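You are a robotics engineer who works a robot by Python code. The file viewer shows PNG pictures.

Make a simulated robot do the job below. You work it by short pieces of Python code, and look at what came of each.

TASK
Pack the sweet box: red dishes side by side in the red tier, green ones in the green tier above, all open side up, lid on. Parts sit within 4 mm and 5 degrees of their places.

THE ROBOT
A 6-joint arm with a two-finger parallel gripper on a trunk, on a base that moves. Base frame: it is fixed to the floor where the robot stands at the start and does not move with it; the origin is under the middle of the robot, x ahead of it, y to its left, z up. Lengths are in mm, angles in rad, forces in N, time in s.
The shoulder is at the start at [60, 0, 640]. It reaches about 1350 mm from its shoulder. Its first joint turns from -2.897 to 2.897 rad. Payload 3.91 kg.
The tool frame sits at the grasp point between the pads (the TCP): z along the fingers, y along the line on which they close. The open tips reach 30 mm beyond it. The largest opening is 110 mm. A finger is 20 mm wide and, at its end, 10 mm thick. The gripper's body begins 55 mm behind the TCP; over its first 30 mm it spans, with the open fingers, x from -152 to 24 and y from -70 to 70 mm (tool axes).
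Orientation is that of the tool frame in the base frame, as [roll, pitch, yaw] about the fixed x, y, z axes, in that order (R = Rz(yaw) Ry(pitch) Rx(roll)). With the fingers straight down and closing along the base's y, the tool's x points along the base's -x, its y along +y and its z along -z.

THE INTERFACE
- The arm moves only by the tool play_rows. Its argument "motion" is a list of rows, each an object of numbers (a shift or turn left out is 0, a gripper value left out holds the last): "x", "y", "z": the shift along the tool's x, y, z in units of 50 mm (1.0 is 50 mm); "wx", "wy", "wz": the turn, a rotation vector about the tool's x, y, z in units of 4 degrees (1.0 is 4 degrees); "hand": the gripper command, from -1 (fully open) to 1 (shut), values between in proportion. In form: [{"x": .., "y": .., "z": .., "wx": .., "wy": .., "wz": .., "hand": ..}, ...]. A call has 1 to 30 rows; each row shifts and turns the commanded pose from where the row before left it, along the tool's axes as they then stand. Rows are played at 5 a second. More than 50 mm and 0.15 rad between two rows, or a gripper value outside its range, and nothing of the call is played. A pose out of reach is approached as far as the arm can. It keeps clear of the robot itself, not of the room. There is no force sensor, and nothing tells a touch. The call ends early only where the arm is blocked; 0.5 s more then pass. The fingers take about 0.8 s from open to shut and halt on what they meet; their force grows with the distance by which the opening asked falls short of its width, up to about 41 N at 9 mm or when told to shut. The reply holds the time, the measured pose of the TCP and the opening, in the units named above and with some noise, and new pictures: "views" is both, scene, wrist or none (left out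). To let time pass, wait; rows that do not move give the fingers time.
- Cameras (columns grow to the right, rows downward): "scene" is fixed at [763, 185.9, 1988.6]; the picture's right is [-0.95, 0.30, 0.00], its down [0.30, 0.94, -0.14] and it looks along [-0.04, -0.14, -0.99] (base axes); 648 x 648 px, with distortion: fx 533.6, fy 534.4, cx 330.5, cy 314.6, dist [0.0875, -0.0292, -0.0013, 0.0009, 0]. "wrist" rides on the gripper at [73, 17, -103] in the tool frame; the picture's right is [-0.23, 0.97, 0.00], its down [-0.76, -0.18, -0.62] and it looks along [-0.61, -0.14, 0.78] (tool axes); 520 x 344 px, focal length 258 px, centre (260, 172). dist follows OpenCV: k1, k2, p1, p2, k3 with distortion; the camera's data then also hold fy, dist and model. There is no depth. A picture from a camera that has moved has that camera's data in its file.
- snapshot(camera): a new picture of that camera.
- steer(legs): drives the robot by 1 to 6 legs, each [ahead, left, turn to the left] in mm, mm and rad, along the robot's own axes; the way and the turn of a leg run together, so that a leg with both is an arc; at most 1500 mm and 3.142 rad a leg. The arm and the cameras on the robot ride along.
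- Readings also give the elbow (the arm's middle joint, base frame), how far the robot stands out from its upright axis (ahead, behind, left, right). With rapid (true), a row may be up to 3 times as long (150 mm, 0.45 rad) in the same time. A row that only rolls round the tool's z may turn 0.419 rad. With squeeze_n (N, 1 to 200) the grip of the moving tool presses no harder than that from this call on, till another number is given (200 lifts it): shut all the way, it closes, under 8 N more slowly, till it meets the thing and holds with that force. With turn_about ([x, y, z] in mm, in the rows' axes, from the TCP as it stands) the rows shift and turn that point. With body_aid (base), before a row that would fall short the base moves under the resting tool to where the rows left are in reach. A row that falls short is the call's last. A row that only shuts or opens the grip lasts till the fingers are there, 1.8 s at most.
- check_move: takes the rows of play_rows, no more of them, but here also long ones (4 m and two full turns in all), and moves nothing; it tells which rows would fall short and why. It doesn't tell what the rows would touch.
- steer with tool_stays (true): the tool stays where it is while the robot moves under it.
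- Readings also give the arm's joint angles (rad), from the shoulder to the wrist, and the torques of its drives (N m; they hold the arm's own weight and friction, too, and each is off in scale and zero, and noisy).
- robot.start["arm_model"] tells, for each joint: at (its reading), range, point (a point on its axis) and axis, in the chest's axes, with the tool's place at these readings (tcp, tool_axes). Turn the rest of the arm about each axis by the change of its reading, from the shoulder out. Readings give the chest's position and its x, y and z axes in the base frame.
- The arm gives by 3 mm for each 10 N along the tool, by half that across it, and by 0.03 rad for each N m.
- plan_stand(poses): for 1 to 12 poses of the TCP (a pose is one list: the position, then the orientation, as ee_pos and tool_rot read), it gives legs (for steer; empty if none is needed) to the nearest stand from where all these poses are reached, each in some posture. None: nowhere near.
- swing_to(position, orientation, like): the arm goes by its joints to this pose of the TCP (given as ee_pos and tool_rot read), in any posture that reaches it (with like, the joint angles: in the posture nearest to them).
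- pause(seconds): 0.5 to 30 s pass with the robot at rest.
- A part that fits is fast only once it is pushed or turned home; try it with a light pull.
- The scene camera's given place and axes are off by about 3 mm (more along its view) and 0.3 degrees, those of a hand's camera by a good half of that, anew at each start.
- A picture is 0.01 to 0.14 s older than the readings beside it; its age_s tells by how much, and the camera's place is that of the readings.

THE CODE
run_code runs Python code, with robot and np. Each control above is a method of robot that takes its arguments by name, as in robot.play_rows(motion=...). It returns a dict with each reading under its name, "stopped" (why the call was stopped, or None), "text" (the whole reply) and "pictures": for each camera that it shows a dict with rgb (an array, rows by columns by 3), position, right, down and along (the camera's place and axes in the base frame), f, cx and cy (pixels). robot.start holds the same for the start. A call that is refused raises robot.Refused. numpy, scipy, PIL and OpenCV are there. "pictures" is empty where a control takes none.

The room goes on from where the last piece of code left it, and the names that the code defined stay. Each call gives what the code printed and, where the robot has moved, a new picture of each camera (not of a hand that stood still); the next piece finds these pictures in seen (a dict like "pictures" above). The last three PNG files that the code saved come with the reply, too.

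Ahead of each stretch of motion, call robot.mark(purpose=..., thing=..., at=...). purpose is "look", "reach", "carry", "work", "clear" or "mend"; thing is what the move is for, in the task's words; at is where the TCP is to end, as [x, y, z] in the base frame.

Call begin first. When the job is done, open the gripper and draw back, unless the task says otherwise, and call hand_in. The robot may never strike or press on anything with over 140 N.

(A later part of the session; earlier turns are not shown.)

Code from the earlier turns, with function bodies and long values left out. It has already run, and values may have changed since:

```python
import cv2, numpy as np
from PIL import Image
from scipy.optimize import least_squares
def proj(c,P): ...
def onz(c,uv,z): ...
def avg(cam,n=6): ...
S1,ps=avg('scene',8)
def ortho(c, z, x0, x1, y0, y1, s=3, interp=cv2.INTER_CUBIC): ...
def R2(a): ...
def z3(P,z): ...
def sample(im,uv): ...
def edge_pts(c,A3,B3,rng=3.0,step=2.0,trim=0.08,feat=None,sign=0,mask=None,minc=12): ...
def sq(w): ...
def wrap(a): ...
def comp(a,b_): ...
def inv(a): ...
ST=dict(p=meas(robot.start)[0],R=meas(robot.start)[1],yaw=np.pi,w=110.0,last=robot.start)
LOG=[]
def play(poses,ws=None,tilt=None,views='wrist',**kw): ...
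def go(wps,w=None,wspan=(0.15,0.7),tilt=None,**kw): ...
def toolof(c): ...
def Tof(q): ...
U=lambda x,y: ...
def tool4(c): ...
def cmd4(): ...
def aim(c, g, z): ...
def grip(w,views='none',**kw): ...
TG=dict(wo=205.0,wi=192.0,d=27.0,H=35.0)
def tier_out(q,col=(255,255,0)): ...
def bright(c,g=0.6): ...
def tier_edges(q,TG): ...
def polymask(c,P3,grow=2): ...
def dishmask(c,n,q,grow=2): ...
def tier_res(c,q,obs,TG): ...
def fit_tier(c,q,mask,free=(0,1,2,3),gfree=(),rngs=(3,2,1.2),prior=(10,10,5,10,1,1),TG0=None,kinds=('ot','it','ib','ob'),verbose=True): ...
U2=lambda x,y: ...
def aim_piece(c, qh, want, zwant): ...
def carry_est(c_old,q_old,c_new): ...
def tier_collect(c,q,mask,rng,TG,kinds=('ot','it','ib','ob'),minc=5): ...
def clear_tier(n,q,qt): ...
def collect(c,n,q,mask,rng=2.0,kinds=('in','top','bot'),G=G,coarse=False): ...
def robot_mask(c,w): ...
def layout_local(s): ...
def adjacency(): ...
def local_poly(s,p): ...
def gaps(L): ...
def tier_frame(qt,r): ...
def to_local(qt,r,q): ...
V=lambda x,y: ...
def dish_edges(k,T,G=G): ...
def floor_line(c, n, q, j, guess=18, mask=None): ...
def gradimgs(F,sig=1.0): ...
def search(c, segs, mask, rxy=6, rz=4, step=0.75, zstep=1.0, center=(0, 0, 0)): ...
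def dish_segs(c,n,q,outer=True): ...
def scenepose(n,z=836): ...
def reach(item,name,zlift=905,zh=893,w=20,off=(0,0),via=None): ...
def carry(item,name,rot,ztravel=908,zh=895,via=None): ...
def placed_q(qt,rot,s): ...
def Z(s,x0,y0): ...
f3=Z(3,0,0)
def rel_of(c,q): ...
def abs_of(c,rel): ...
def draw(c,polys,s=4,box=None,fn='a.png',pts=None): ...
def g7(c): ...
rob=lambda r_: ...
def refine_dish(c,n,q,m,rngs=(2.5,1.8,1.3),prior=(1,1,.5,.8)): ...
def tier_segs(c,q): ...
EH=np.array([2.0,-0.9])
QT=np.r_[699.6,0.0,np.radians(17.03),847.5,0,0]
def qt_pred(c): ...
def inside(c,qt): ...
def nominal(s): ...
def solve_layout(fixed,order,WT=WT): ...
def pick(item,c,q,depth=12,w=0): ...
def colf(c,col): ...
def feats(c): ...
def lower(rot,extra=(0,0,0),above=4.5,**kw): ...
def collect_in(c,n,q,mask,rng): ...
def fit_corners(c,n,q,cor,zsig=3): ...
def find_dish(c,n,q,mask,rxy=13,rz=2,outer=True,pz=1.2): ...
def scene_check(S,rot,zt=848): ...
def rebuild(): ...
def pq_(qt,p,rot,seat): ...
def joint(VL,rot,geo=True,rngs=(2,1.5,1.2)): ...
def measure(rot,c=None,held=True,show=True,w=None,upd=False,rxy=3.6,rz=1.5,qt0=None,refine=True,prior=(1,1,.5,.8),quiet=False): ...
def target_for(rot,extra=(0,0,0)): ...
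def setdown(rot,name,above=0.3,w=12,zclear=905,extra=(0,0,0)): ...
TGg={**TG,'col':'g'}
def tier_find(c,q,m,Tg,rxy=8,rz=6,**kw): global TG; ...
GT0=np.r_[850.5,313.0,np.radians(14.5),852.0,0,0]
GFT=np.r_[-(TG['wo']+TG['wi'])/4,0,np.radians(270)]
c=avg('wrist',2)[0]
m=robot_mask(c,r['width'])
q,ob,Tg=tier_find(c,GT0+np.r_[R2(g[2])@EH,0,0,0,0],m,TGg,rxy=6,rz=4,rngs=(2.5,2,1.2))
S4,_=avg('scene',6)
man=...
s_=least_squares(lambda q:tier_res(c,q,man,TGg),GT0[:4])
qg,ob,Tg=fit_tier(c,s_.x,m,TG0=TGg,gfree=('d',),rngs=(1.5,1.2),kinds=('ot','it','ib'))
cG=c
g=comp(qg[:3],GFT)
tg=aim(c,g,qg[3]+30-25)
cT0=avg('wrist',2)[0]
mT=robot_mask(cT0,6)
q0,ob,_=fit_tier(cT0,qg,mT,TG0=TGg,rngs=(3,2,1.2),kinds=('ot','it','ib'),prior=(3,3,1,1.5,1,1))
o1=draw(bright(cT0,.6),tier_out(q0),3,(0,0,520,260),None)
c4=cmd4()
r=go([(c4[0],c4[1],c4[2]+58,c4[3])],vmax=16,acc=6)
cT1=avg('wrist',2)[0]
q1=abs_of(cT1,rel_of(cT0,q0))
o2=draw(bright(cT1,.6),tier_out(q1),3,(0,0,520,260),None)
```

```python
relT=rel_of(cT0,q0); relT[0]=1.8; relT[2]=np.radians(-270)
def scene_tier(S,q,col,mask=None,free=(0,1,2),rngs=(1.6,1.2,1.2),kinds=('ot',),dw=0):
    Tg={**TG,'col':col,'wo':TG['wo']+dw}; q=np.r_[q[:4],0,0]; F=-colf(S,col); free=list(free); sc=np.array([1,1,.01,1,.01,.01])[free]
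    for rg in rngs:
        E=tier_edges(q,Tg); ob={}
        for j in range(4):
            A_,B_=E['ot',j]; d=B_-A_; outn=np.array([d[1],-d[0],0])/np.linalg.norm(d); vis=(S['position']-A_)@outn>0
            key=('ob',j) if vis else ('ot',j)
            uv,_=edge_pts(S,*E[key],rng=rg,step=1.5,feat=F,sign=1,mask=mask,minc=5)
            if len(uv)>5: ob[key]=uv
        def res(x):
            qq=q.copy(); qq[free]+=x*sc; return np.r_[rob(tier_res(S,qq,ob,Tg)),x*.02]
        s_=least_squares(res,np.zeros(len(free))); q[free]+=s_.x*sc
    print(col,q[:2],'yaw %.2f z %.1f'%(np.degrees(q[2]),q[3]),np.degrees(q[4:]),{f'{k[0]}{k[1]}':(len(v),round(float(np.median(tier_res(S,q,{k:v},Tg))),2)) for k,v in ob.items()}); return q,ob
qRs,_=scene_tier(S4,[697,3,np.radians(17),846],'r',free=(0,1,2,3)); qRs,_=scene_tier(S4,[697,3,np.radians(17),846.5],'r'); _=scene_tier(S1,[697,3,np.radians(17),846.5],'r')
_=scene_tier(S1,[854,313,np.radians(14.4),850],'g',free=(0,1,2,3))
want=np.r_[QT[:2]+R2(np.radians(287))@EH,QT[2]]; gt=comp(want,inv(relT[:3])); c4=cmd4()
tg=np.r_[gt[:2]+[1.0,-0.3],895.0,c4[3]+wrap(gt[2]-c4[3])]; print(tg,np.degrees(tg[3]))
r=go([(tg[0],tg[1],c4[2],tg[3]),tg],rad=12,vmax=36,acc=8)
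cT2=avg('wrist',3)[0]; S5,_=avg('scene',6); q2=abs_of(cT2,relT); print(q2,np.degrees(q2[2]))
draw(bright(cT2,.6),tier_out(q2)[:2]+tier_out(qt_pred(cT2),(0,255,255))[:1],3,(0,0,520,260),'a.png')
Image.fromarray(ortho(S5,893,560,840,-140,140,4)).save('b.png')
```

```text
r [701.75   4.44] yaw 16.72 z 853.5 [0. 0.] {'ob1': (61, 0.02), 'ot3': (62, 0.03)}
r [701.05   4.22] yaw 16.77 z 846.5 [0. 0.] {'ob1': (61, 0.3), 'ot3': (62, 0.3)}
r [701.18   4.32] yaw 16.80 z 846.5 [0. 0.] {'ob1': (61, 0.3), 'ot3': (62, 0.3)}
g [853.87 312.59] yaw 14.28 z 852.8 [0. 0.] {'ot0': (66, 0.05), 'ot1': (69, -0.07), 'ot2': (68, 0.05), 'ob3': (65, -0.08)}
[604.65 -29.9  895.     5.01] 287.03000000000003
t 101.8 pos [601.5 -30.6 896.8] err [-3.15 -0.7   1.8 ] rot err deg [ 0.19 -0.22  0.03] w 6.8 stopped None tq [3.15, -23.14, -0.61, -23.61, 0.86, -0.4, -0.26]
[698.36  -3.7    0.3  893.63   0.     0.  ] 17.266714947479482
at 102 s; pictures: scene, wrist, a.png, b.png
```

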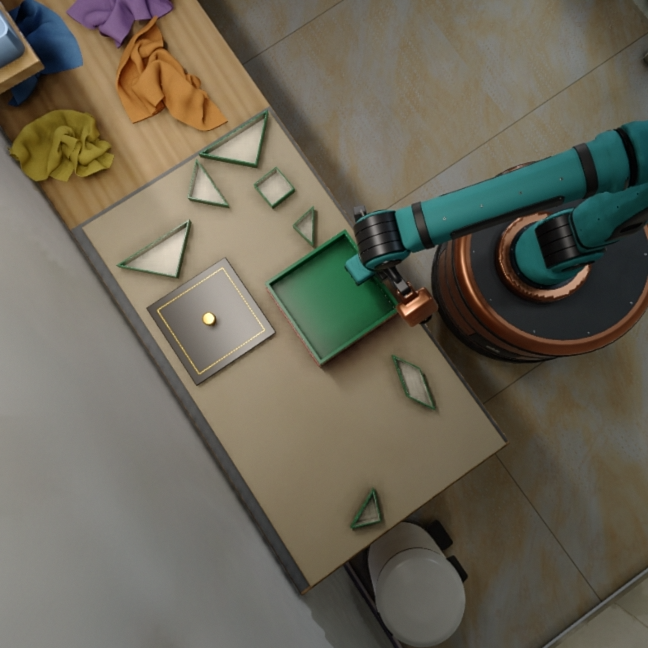

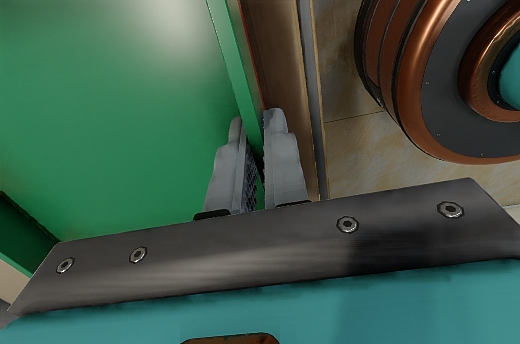

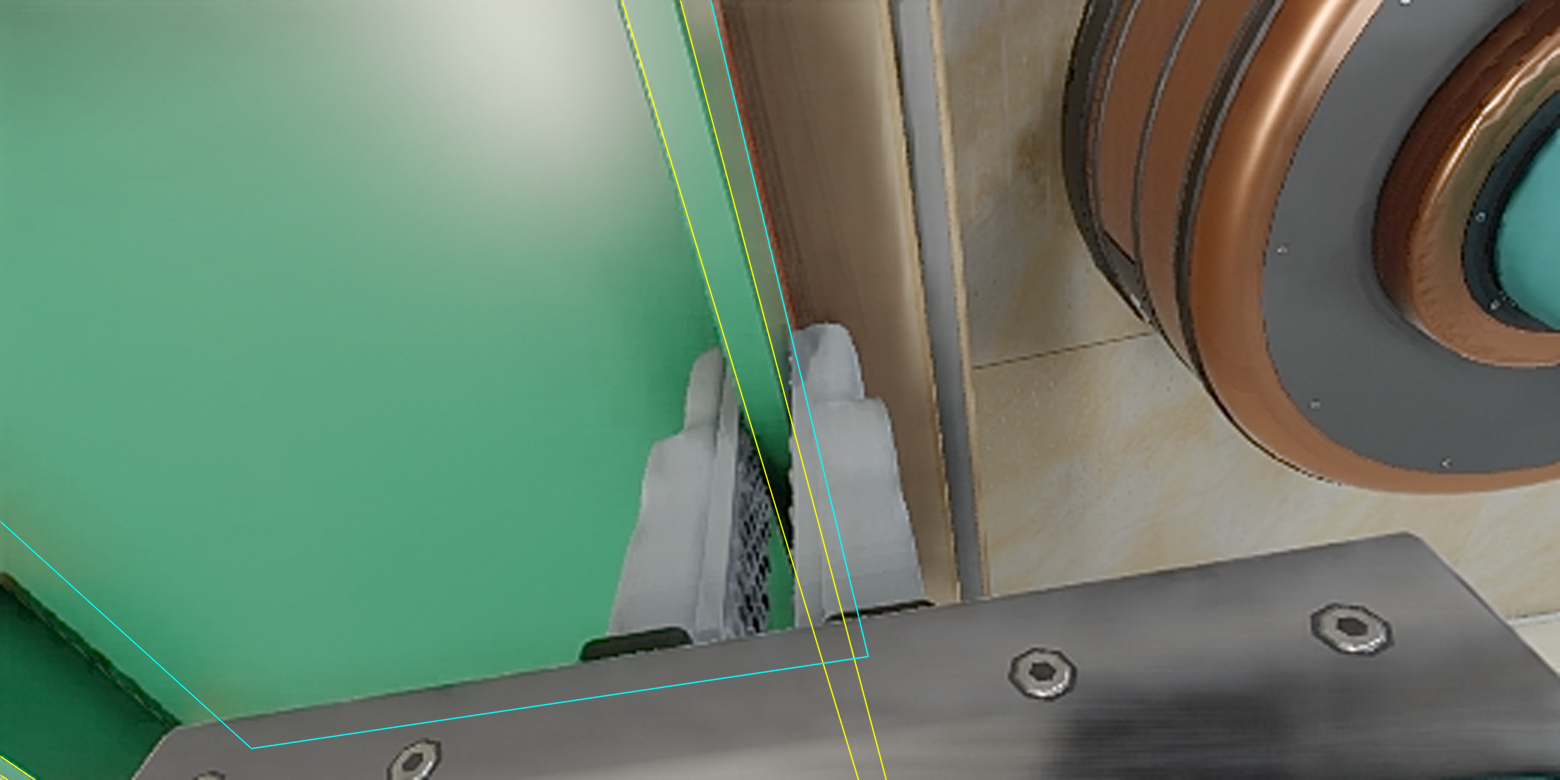

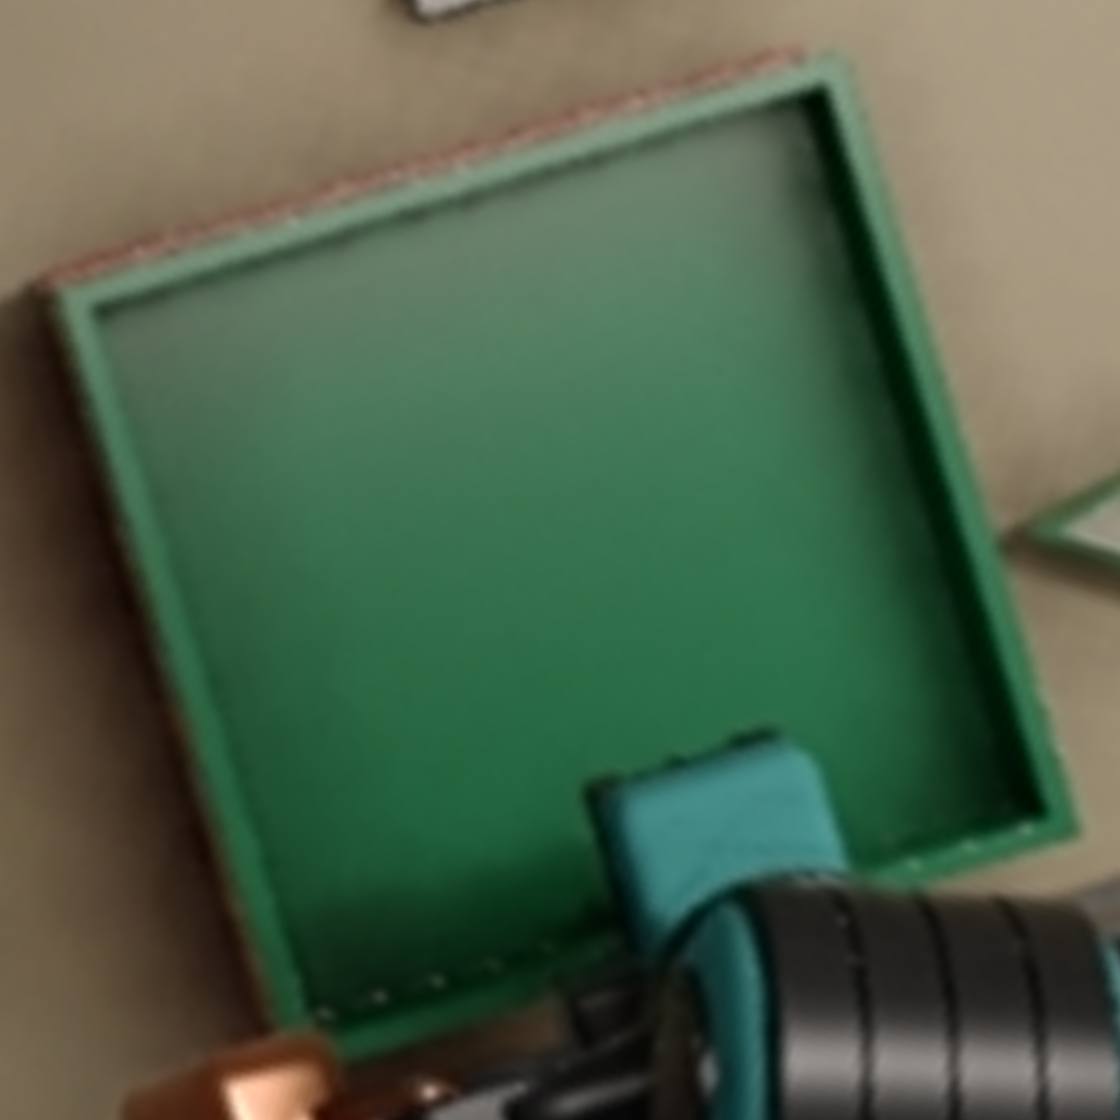

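```python
def rim_fit(S,q,mask=None,free=(0,1,2),rngs=(1.5,1.2,1.0),skip=()):
    q=np.r_[q,np.zeros(6-len(q))]; free=list(free); sc=np.array([1,1,.01,1,.01,.01])[free]
    for rg in rngs:
        E=tier_edges(q,TG); ob={}
        for key in [(k,j) for k in ('ot','it') for j in range(4)]:
            if key in skip: continue
            uv,_=edge_pts(S,*E[key],rng=rg,step=1.5,mask=mask,minc=4)
            if len(uv)>5: ob[key]=uv
        def res(x):
            qq=q.copy(); qq[free]+=x*sc; return np.r_[rob(tier_res(S,qq,ob,TG)),x*.02]
        s_=least_squares(res,np.zeros(len(free))); q[free]+=s_.x*sc
    print(q[:2],'yaw %.2f z %.1f'%(np.degrees(q[2]),q[3]),np.degrees(q[4:]),{f'{k[0]}{k[1]}':(len(v),round(float(np.median(tier_res(S,q,{k:v},TG))),2)) for k,v in ob.items()}); return q
for S in (S1,S4):
    qRs,_=scene_tier(S,[702.7,-2.6,np.radians(16.9),846.5],'r',free=(0,1,2,3)); qRs,_=scene_tier(S,[702.7,-2.6,np.radians(16.9),846.5],'r'); qR2=rim_fit(S,qRs[:4])
ms=np.ones((648,648),np.uint8); cv2.fillPoly(ms,[np.array([(343,255),(352,238),(352,200),(460,200),(460,335),(396,328),(383,292),(360,290)])],0); ms=ms>0
qGs,_=scene_tier(S5,[699.5,-2.5,np.radians(17.1),892.5],'g',mask=ms); qG2=rim_fit(S5,qGs[:4],mask=ms); _=rim_fit(S5,qGs[:4],mask=ms,free=(0,1,2,3))
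o1=draw(S1,tier_out(qR2)[:2],6,(260,225,410,375),None); o2=draw(S5,tier_out(qG2)[:2],6,(260,225,410,375),None); Image.fromarray(np.hstack([o1,o2])).save('b.png')
os_=[]
for cc_ in (cT0,cT1,cT2):
    qq=abs_of(cc_,relT); q_,ob,_=fit_tier(cc_,qq,mT,TG0=TGg,free=(0,1,2,3,4,5),rngs=(3.4,2,1.2),kinds=('ot','it','ib'),prior=(1,1,.5,.3,2,2))
    os_.append(np.hstack([draw(bright(cc_,.5),[],6,(0,170,80,280),None),draw(bright(cc_,.5),[],6,(190,0,290,110),None)]))
Image.fromarray(np.vstack(os_)).save('a.png')
```

```text
r [703.4   -2.24] yaw 16.83 z 848.5 [0. 0.] {'ot0': (62, -0.2), 'ob1': (61, 0.17), 'ob2': (61, -0.45), 'ot3': (62, 0.17)}
r [703.3   -2.68] yaw 16.87 z 846.5 [0. 0.] {'ot0': (62, -0.2), 'ob1': (61, 0.3), 'ob2': (61, -0.2), 'ot3': (62, 0.3)}
[703.12  -1.97] yaw 16.72 z 846.5 [0. 0.] {'ot0': (62, 0.13), 'ot1': (63, -0.49), 'ot2': (63, -0.0), 'ot3': (37, -0.01), 'it0': (58, -0.12), 'it1': (59, 0.02), 'it2': (59, -0.25), 'it3': (58, -0.26)}
r [703.27  -2.52] yaw 16.82 z 847.9 [0. 0.] {'ot0': (62, -0.2), 'ob1': (61, 0.18), 'ob2': (61, -0.32), 'ot3': (62, 0.18)}
r [703.19  -2.77] yaw 16.81 z 846.5 [0. 0.] {'ot0': (62, -0.2), 'ob1': (61, 0.29), 'ob2': (61, -0.2), 'ot3': (62, 0.3)}
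[702.57  -2.24] yaw 16.56 z 846.5 [0. 0.] {'ot0': (62, 0.09), 'ot1': (63, -0.29), 'ot2': (63, 0.15), 'ot3': (8, -0.27), 'it0': (58, 0.12), 'it1': (27, 0.41), 'it3': (55, -0.17)}
g [698.92  -3.55] yaw 16.89 z 892.5 [0. 0.] {'ot0': (64, -0.32), 'ob1': (63, 0.05), 'ob2': (62, -0.33)}
[699.31  -2.64] yaw 16.99 z 892.5 [0. 0.] {'ot0': (64, 0.13), 'ot1': (60, -0.36), 'ot2': (47, 0.12), 'it0': (60, -0.12), 'it1': (61, 0.14), 'it2': (60, -0.13)}
[699.32  -2.7 ] yaw 17.00 z 892.2 [0. 0.] {'ot0': (64, 0.13), 'ot1': (60, -0.35), 'ot2': (47, 0.13), 'it0': (60, -0.12), 'it1': (61, 0.14), 'it2': (60, -0.12)}
tier xy [849.88 311.6 ] yaw 14.72 z 850.48 tilt [-0.55 -0.42] {} {'ot1': (32, 0.09), 'ot3': (51, 0.1), 'it1': (33, -0.34), 'it3': (41, -0.56), 'ib1': (55, 0.16)}
tier xy [848.73 311.03] yaw 14.04 z 910.09 tilt [-0.81  0.13] {} {'ot1': (33, 0.15), 'ot3': (60, 0.4), 'it1': (35, -0.34), 'it3': (46, -0.22), 'ib1': (56, 0.04)}
tier xy [699.55  -3.68] yaw 17.74 z 889.84 tilt [3.03 1.06] {} {'ot1': (26, 0.18), 'ot3': (63, -0.03), 'it1': (29, 0.29), 'it3': (50, 0.08), 'ib1': (39, -0.1)}
at 102 s; pictures: b.png, a.png
```

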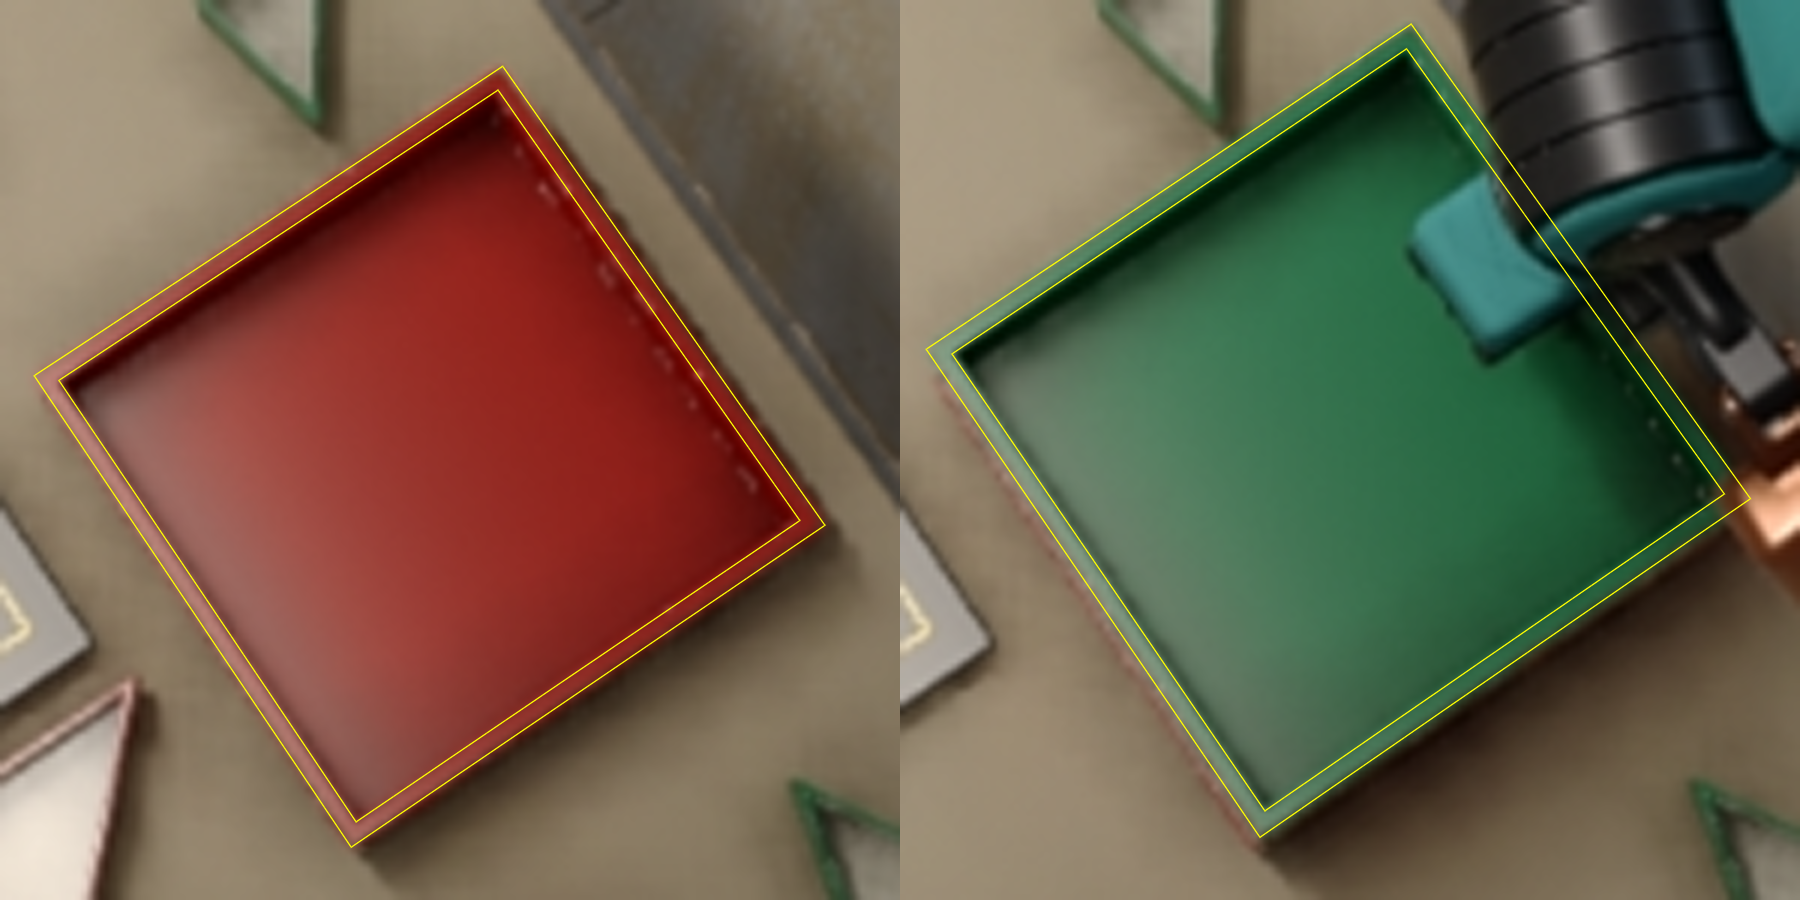

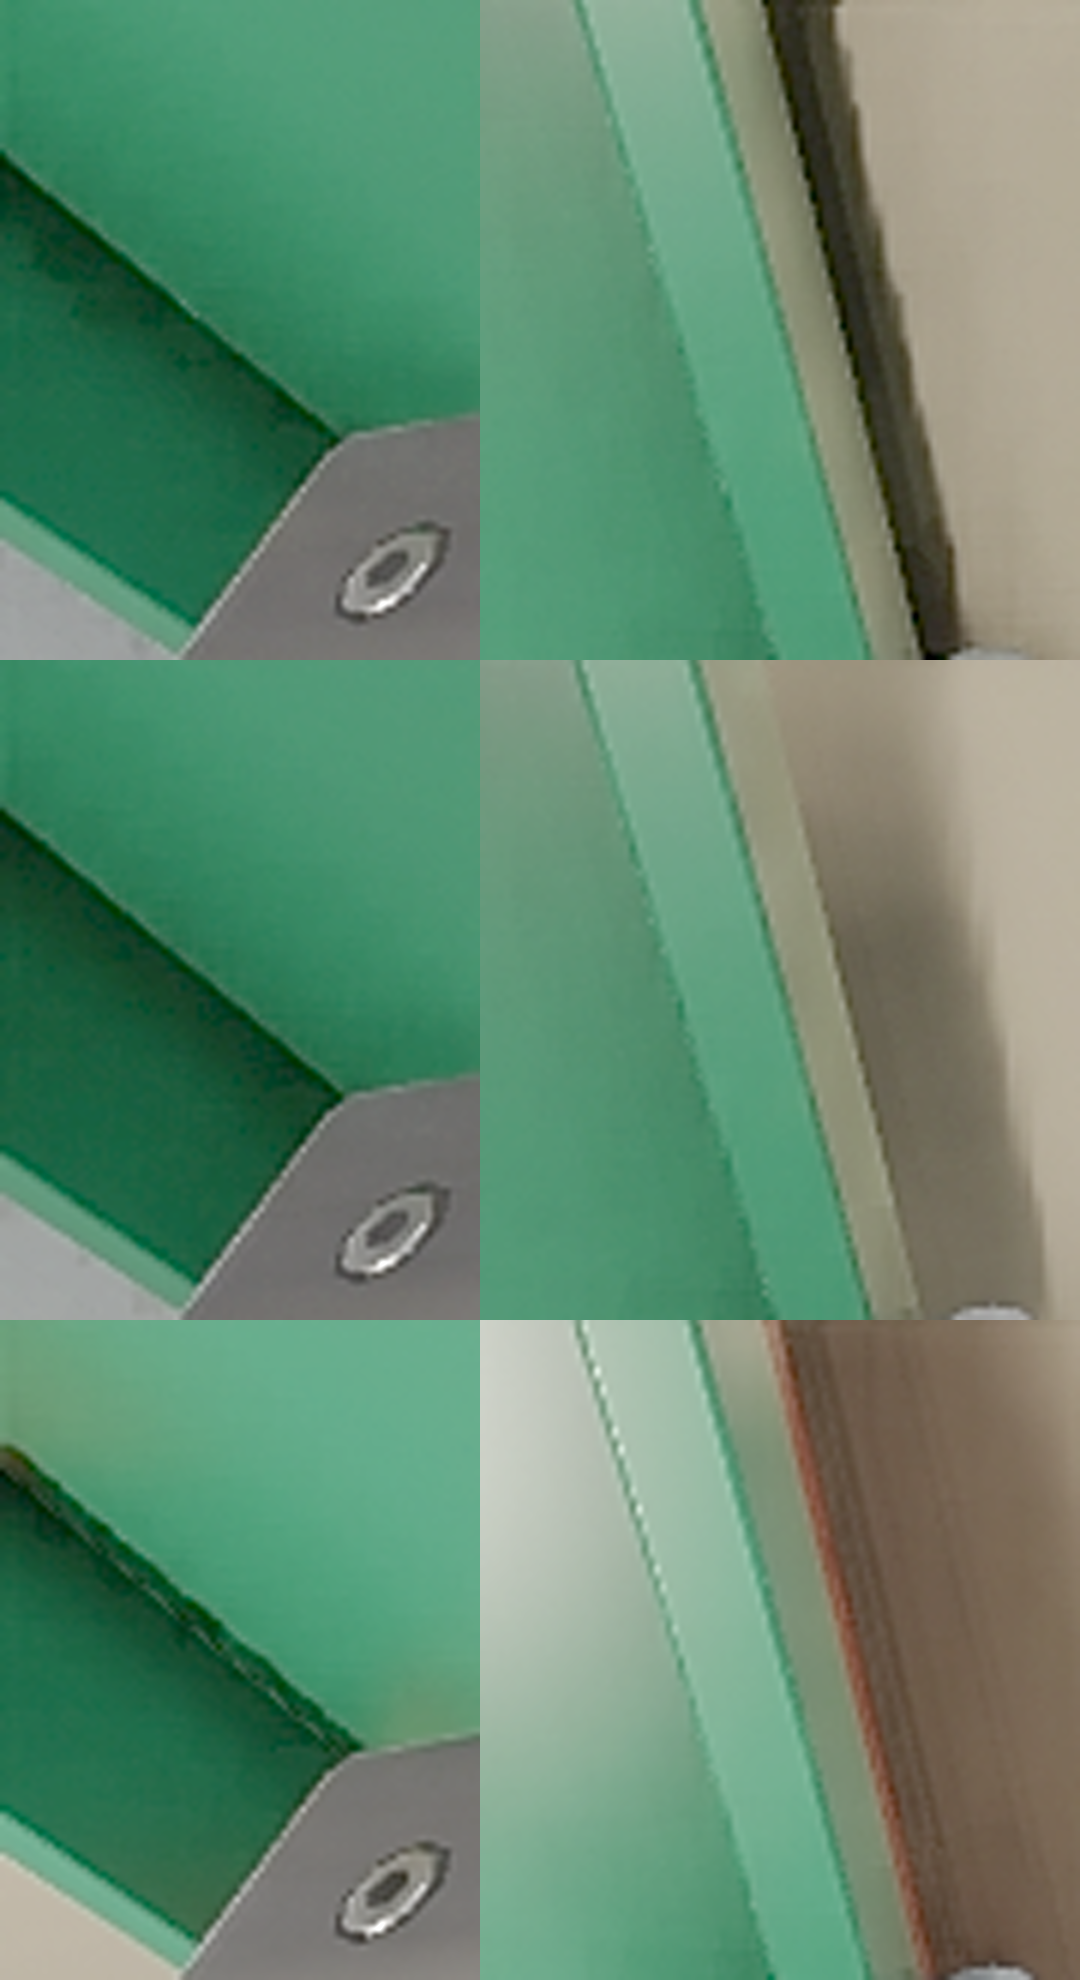

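```python
for nm,cc_,u in (('unloaded',cG,f3(1530,90)),('loaded',cT1,f3(1497,95))):
    print(nm,onz(cc_,u,836)[0],tool4(cc_),np.degrees(toolof(cc_)[1][:2,2]))
    q_,_=find_dish(cc_,'gP',np.r_[scenepose('gP')+[-3,-1,0],836],robot_mask(cc_,20),rxy=8,rz=0,pz=.05)
# mat edge and table edge in the loaded view against unloaded views of the same edge
def line_in_tier_frame(c,uv,z): return (onz(c,uv,z)[:,:2]-QT[:2])@R2(QT[2])
print('loaded mat edge',line_in_tier_frame(cT2,[f3(886,0),f3(935,400),f3(957,595)],811.5))
cA=[r_['pictures']['wrist'] for r_ in LOG if abs(r_['t']-56.2)<.05][0]; cB=[r_['pictures']['wrist'] for r_ in LOG if abs(r_['t']-34.4)<.05][0]
print('M hover',line_in_tier_frame(cA,[f3(377,0),f3(270,400),f3(190,715)],811.5),R2(-QT[2])@(np.array([697.3,1.2])-QT[:2]))
print('P low',line_in_tier_frame(cB,[f3(188,0),f3(410,380),f3(578,660)],811.5),R2(-QT[2])@(np.array([700.3,1.4])-QT[:2]))
print('green tier centre',R2(-QT[2])@(q2[:2]-QT[:2]))
# same distance in the scene picture
Image.fromarray(np.hstack([draw(bright(cT2,.6),[],6,(230,0,340,200),None),draw(bright(cB,.6),[],6,(50,0,200,200),None)])).save('a.png')
print(ST['last']['chest axes'],[ (r_['t'],r_['chest axes'][2]) for r_ in LOG if r_['t'] in (34.4,56.2,94.0,97.8)])
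```

```text
unloaded [606.47 239.42 836.  ] [753.1  286.87 906.38   4.97] [ 0.18 -0.09]
search [ 1. -4.  0.] 0.61
gP refined by [0. 0. 0. 0.] {}
gP [585.21 214.59] yaw -88.75 z 836.00
loaded [604.75 241.96 836.  ] [751.49 287.56 913.46   4.97] [ 0.06 -0.03]
search [-1. -2.  0.] 0.6
gP refined by [0.16 1.13 0.35 0.  ] {2: (16, -0.0), 3: (18, -0.0)}
gP [583.37 217.72] yaw -88.40 z 836.00
loaded mat edge [[-134.85  -53.11]
 [-134.94   41.6 ]
 [-134.39  118.46]]
M hover [[-137.05  -56.91]
 [-138.83 -166.57]
 [-140.1  -330.26]] [-1.85  1.82]
P low [[-133.46   93.89]
 [-134.24   20.2 ]
 [-133.96  -77.45]] [1.08 1.13]
green tier centre [-2.27 -3.18]
[[1.0, 0.0, -0.003], [0.0, 1.0, 0.0001], [0.003, -0.0001, 1.0]] [(34.4, [0.0032, 0.0, 1.0]), (56.2, [0.0034, -0.0003, 1.0]), (94.0, [0.004, 0.0013, 1.0]), (97.8, [0.0044, 0.0014, 1.0])]
at 102 s; pictures: a.png
```

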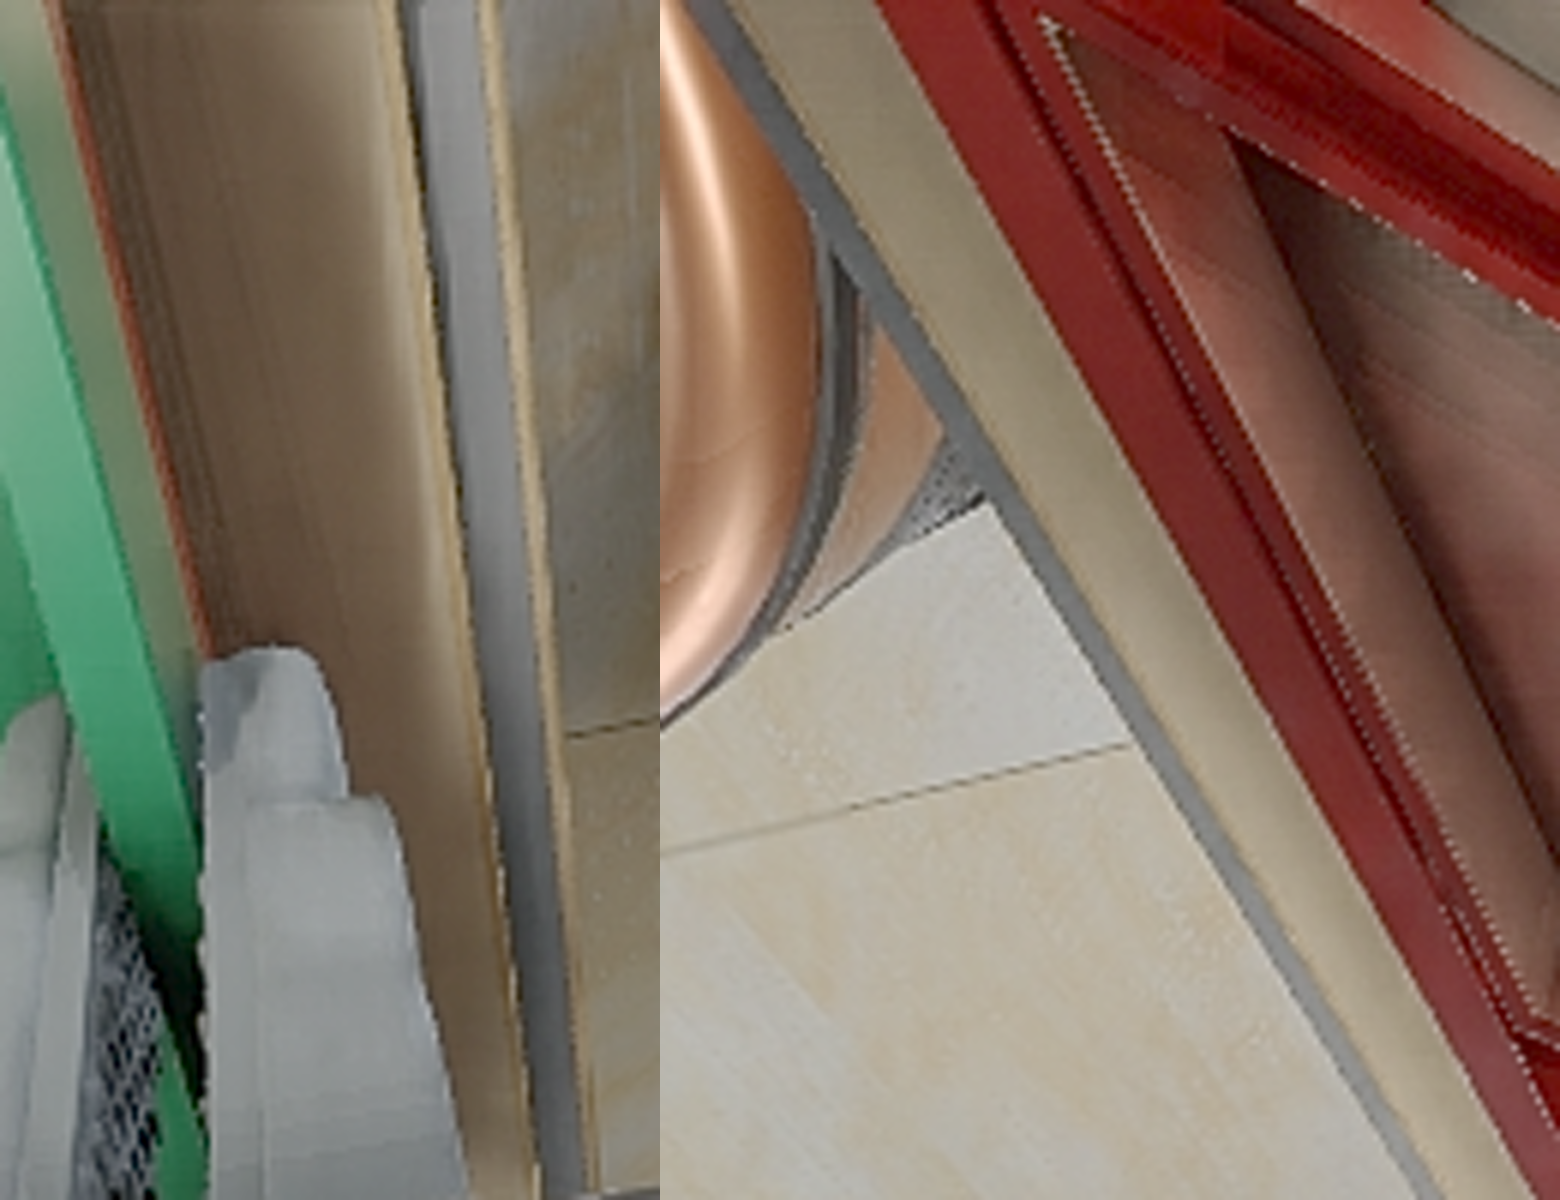

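```python
z6=Z(6,230,0)
F=colf(cT2,'r')
for row in (10,40,70,100):
    x0=int(236+row*.225); print(row,x0,cT2['rgb'][row,x0:x0+12].tolist())
print('green bottom edge',line_in_tier_frame(cT2,[z6(46,0),z6(200,640)],893.6-36))
print('green rim outer',line_in_tier_frame(cT2,[Z(6,190,0)(695-480,0),Z(6,190,0)(868-480,658)],893.6))
print('red line, if bottom',line_in_tier_frame(cT2,[z6(70,0),z6(220,645)],811.5),'if rim',line_in_tier_frame(cT2,[z6(70,0),z6(220,645)],847.5))
def profile(S,q,z,j,ts):
    T=Tof(np.r_[q[:3],z]); d=R2(j*np.pi/2-np.pi/2)@[1,0]; e=np.array([-d[1],d[0]])
    return np.array([sample(S['rgb'].astype(float),proj(S,T(np.array([np.r_[d*t+e*u,0] for u in np.linspace(-80,80,60)])))).mean(0) for t in ts])
ts=np.arange(88,112,1.0)
import matplotlib; 
```

```text
10 238 [[92, 92, 66], [99, 82, 59], [83, 49, 31], [77, 40, 28], [47, 21, 11], [36, 21, 12], [37, 26, 17], [31, 20, 11], [36, 25, 16], [38, 27, 18], [35, 23, 13], [41, 28, 18]]
40 245 [[64, 74, 49], [84, 76, 54], [67, 35, 20], [66, 27, 17], [49, 21, 12], [38, 21, 13], [36, 24, 15], [36, 25, 16], [37, 25, 17], [37, 25, 17], [34, 22, 13], [41, 27, 18]]
70 251 [[61, 78, 51], [63, 74, 48], [79, 74, 52], [63, 35, 19], [74, 37, 25], [49, 20, 11], [39, 22, 12], [39, 28, 18], [37, 25, 16], [39, 26, 17], [45, 32, 23], [37, 24, 15]]
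100 258 [[53, 67, 43], [54, 63, 41], [64, 62, 42], [67, 46, 31], [59, 27, 15], [41, 15, 6], [34, 17, 10], [31, 19, 11], [30, 18, 11], [35, 23, 16], [33, 21, 13], [37, 25, 17]]
green bottom edge [[-105.09  -64.07]
 [-105.24  -10.82]]
green rim outer [[-104.55  -67.36]
 [-104.59  -26.26]]
red line, if bottom [[-103.11  -60.46]
 [-103.31   10.86]] if rim [[-106.05  -62.96]
 [-106.21   -5.34]]
Traceback (most recent call last):
  File "code72", line 13, in <module>
    import matplotlib;
    ^^^^^^^^^^^^^^^^^
ModuleNotFoundError: No module named 'matplotlib'
at 102 s; pictures: none, as the robot has not moved
```

```python
def profile(S,q,z,j,ts):
    T=Tof(np.r_[q[:3],z]); d=R2(j*np.pi/2-np.pi/2)@[1,0]; e=np.array([-d[1],d[0]])
    return np.array([sample(S['rgb'].astype(float),proj(S,T(np.array([np.r_[d*t+e*u,0] for u in np.linspace(-80,80,60)])))).mean(0) for t in ts])
ts=np.arange(88,110,1.0); qr=np.array([703.1,-2.3,np.radians(16.8)])
for j in (1,0,2):
    a=profile(S1,qr,846.5,j,ts); b_=profile(S5,qr,892.5,j,ts); print('wall',j)
    for t,u,v in zip(ts,a,b_): print(t,u.round().astype(int),v.round().astype(int))
```

```text
wall 1
88.0 [148  97  89] [ 86 105  85]
89.0 [146  95  87] [79 98 78]
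90.0 [142  93  85] [74 93 73]
91.0 [137  89  81] [74 94 74]
92.0 [131  83  76] [ 82 104  83]
93.0 [126  78  70] [ 97 120  99]
94.0 [123  75  67] [112 136 113]
95.0 [127  77  69] [122 144 122]
96.0 [139  87  79] [127 146 124]
97.0 [155 101  93] [129 142 121]
98.0 [168 114 105] [130 135 115]
99.0 [175 120 111] [131 127 108]
100.0 [174 121 111] [135 122 104]
101.0 [167 117 106] [139 118 101]
102.0 [155 110  96] [139 112  96]
103.0 [143 104  88] [135 107  90]
104.0 [136 103  85] [132 105  87]
105.0 [133 106  86] [132 108  88]
106.0 [133 109  88] [133 111  90]
107.0 [132 112  90] [134 114  92]
108.0 [132 114  92] [134 116  94]
109.0 [133 116  93] [135 118  95]
wall 0
88.0 [70 15 12] [11 36 18]
89.0 [65 10  7] [ 5 29 12]
90.0 [60  5  3] [ 2 26  8]
91.0 [59  2  1] [ 0 25  7]
92.0 [61  1  0] [ 1 28  8]
93.0 [67  2  1] [ 3 34 13]
94.0 [77  7  4] [12 48 24]
95.0 [94 18 14] [28 69 43]
96.0 [115  33  28] [47 93 64]
97.0 [134  49  42] [ 63 112  81]
98.0 [147  59  52] [ 72 122  89]
99.0 [152  65  56] [ 76 124  91]
100.0 [151  69  58] [ 81 123  90]
101.0 [150  75  62] [ 89 123  92]
102.0 [149  85  70] [102 126  96]
103.0 [151  97  80] [115 129 101]
104.0 [151 109  90] [127 131 104]
105.0 [149 117  96] [134 131 105]
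106.0 [146 121  99] [137 130 105]
107.0 [143 123 100] [139 128 104]
108.0 [141 125 101] [139 127 103]
109.0 [141 126 102] [140 127 103]
wall 2
88.0 [126  43  37] [45 87 58]
89.0 [126  43  37] [45 87 58]
90.0 [125  42  36] [45 86 58]
91.0 [124  41  35] [44 85 57]
92.0 [123  40  34] [43 84 56]
93.0 [122  39  33] [42 83 54]
94.0 [123  38  32] [40 82 54]
95.0 [126  39  33] [40 84 54]
96.0 [131  41  35] [42 88 58]
97.0 [136  44  38] [46 94 63]
98.0 [140  47  40] [49 99 67]
99.0 [140  48  41] [ 52 102  70]
100.0 [138  48  41] [ 53 103  70]
101.0 [131  47  40] [ 55 100  69]
102.0 [119  44  36] [55 94 64]
103.0 [103  39  30] [53 83 56]
104.0 [86 34 25] [51 70 46]
105.0 [71 31 21] [49 58 38]
106.0 [60 30 19] [46 46 29]
107.0 [54 31 20] [41 34 21]
108.0 [52 34 22] [35 25 14]
109.0 [53 38 26] [31 19 10]
at 102 s; pictures: none, as the robot has not moved
```

```python
want=np.r_[q2[:2]+R2(QT[2])@[3.0,-0.35],q2[2]-np.radians(.15)]
tg=aim_piece(cT2,q2,want,889.5); c4=cmd4(); print((tg-c4)*[1,1,1,57.3])
r=play(np.array([c4+(tg-c4)*a for a in (.4,.85,1,1)]))
def stack_check(zg):
    cc_=avg('wrist',3)[0]; S,_=avg('scene',5); q_=abs_of(cc_,relT); print('robot says',R2(-QT[2])@(q_[:2]-QT[:2]),np.degrees(q_[2]),q_[3])
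    qs=rim_fit(S,[702.3,-2.4,np.radians(16.85),zg],mask=ms); print('scene offset',R2(-QT[2])@(qs[:2]-[703.0,-2.1]),np.degrees(qs[2])-16.75)
    for j,ch in ((1,1),(0,1)):
        ts=np.arange(88,101,.25); p=profile(S,qr,zg,j,ts)[:,ch]; i=p.argmin(); k=i+p[i:].argmax(); print('wall',j,'inner edge',np.interp((p[i]+p[k])/2,p[i:k+1],ts[i:k+1]))
    Image.fromarray(np.hstack([draw(bright(cc_,.5),[],8,(215,0,290,115),None),cv2.resize(ortho(S,zg,560,840,-140,140,4),(920,920))])).save('a.png'); return cc_,S,q_
cT3,S6,q3_=stack_check(888.5)
```

```text
[ 2.9   0.79 -4.13 -0.15]
t 102.7 pos [604.8 -29.3 892.1] err [-2.75 -0.2   1.23] rot err deg [ 0.19 -0.22  0.18] w 6.8 stopped None tq [2.41, -22.72, -0.16, -24.1, 0.96, -0.34, -0.31]
robot says [ 0.9  -2.36] 17.22447359383556 889.1914025441605
[702.09  -1.16] yaw 16.98 z 888.5 [0. 0.] {'ot0': (64, 0.24), 'ot1': (65, -0.24), 'ot2': (57, 0.51), 'it0': (60, -0.02), 'it1': (61, 0.26), 'it2': (60, -0.12)}
scene offset [-0.6   1.17] 0.23165609849972313
wall 1 inner edge 96.27084758032817
wall 0 inner edge 94.70998500656675
at 103 s; pictures: scene, wrist, a.png
```

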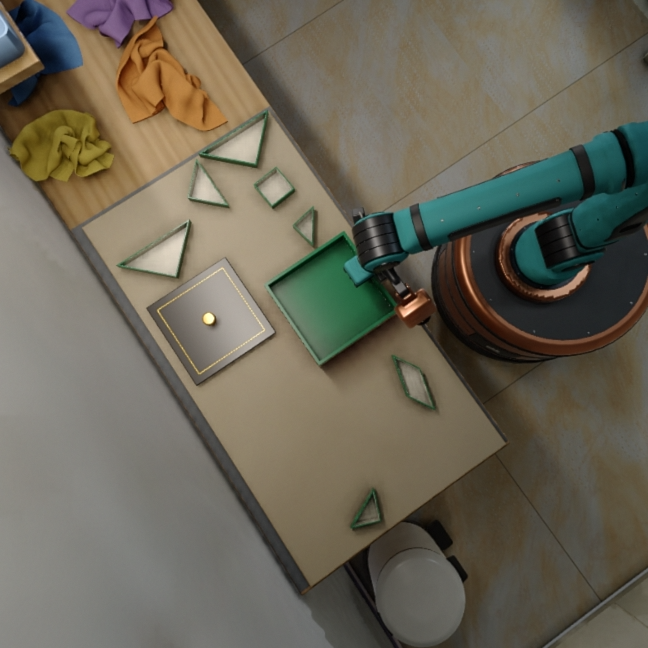

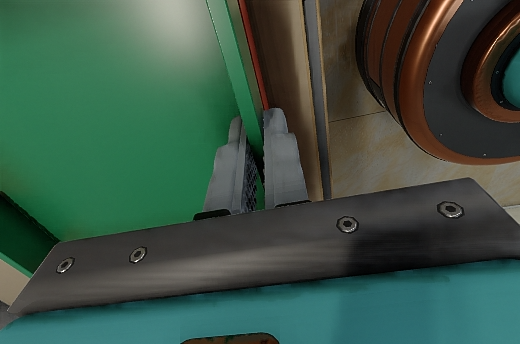

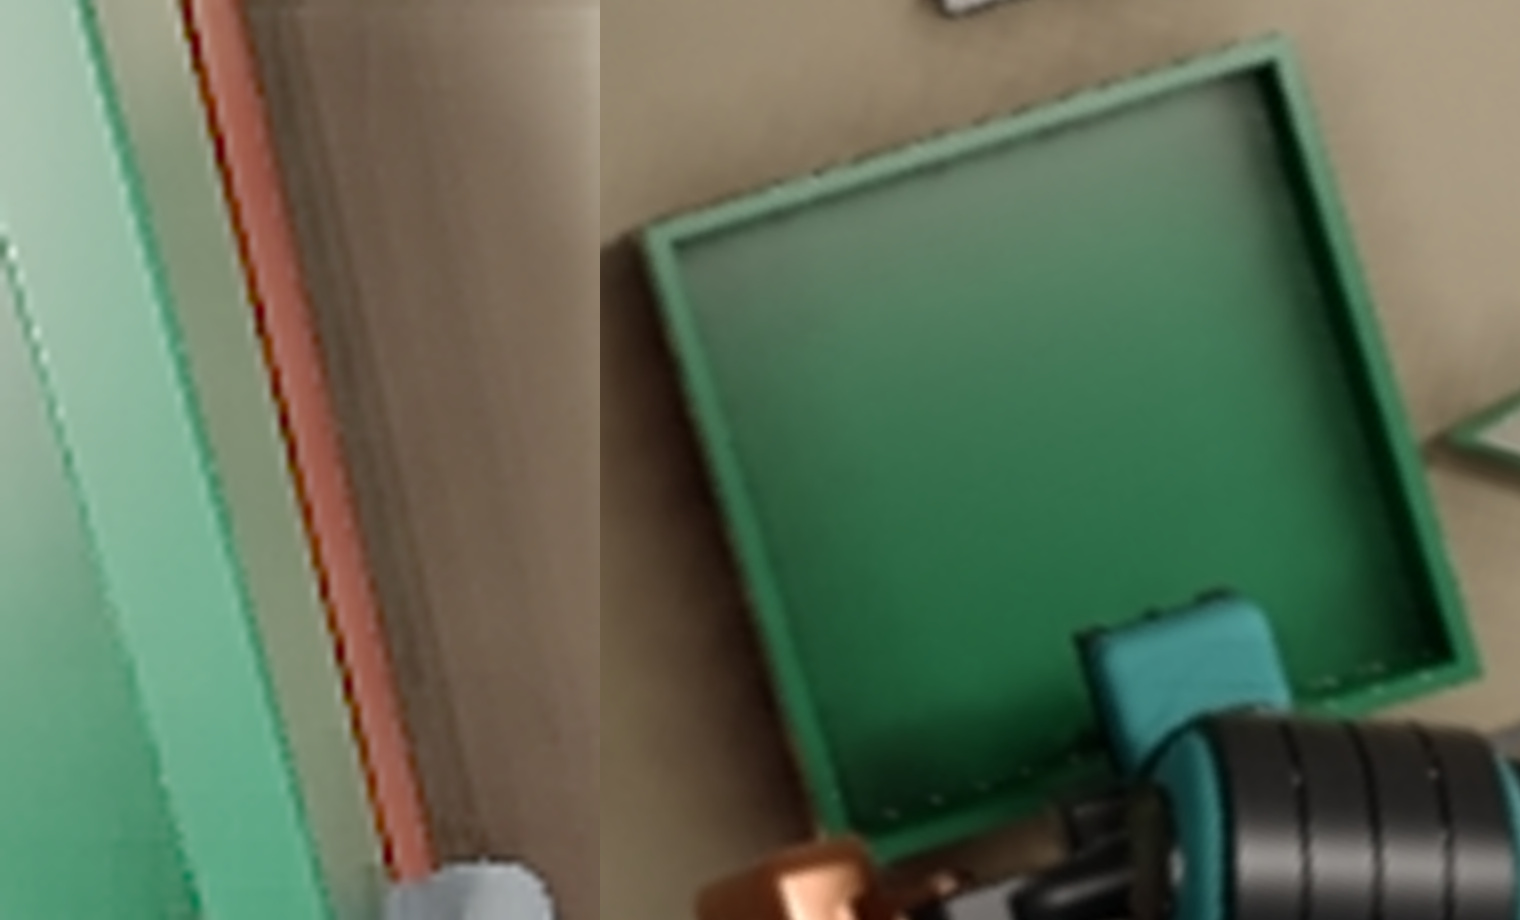

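```python
want=np.r_[q3_[:2]+R2(QT[2])@[0.25,-1.05],q3_[2]-np.radians(.22)]
tg=aim_piece(cT3,q3_,want,883.2); c4=cmd4(); d=tg-c4; print(d*[1,1,1,57.3])
r=play(np.array([c4+d*[a,a,b_,a] for a,b_ in ((.7,0),(1,.1),(1,.45),(1,.8),(1,1),(1,1))]))
cT4,S7,q4_=stack_check(882.5)
```

```text
[ 0.44 -0.56 -5.99 -0.22]
t 104.0 pos [605.5 -28.7 887.5] err [-2.49  0.97  2.62] rot err deg [ 0.53 -0.18 -0.17] w 6.8 stopped None tq [2.39, -22.31, -0.16, -22.9, 0.94, -0.17, -0.45]
robot says [ 0.84 -5.64] 16.61574336820973 886.2665970572448
[702.86  -2.14] yaw 16.32 z 882.5 [0. 0.] {'ot0': (64, 0.12), 'ot1': (65, -0.24), 'ot2': (55, 0.12), 'it0': (60, -0.12), 'it1': (60, 0.25), 'it2': (61, -0.12)}
scene offset [-0.15 -0.  ] -0.4291712261966403
wall 1 inner edge 96.69311744144592
wall 0 inner edge 95.86608360734108
at 104 s; pictures: scene, wrist, a.png
```

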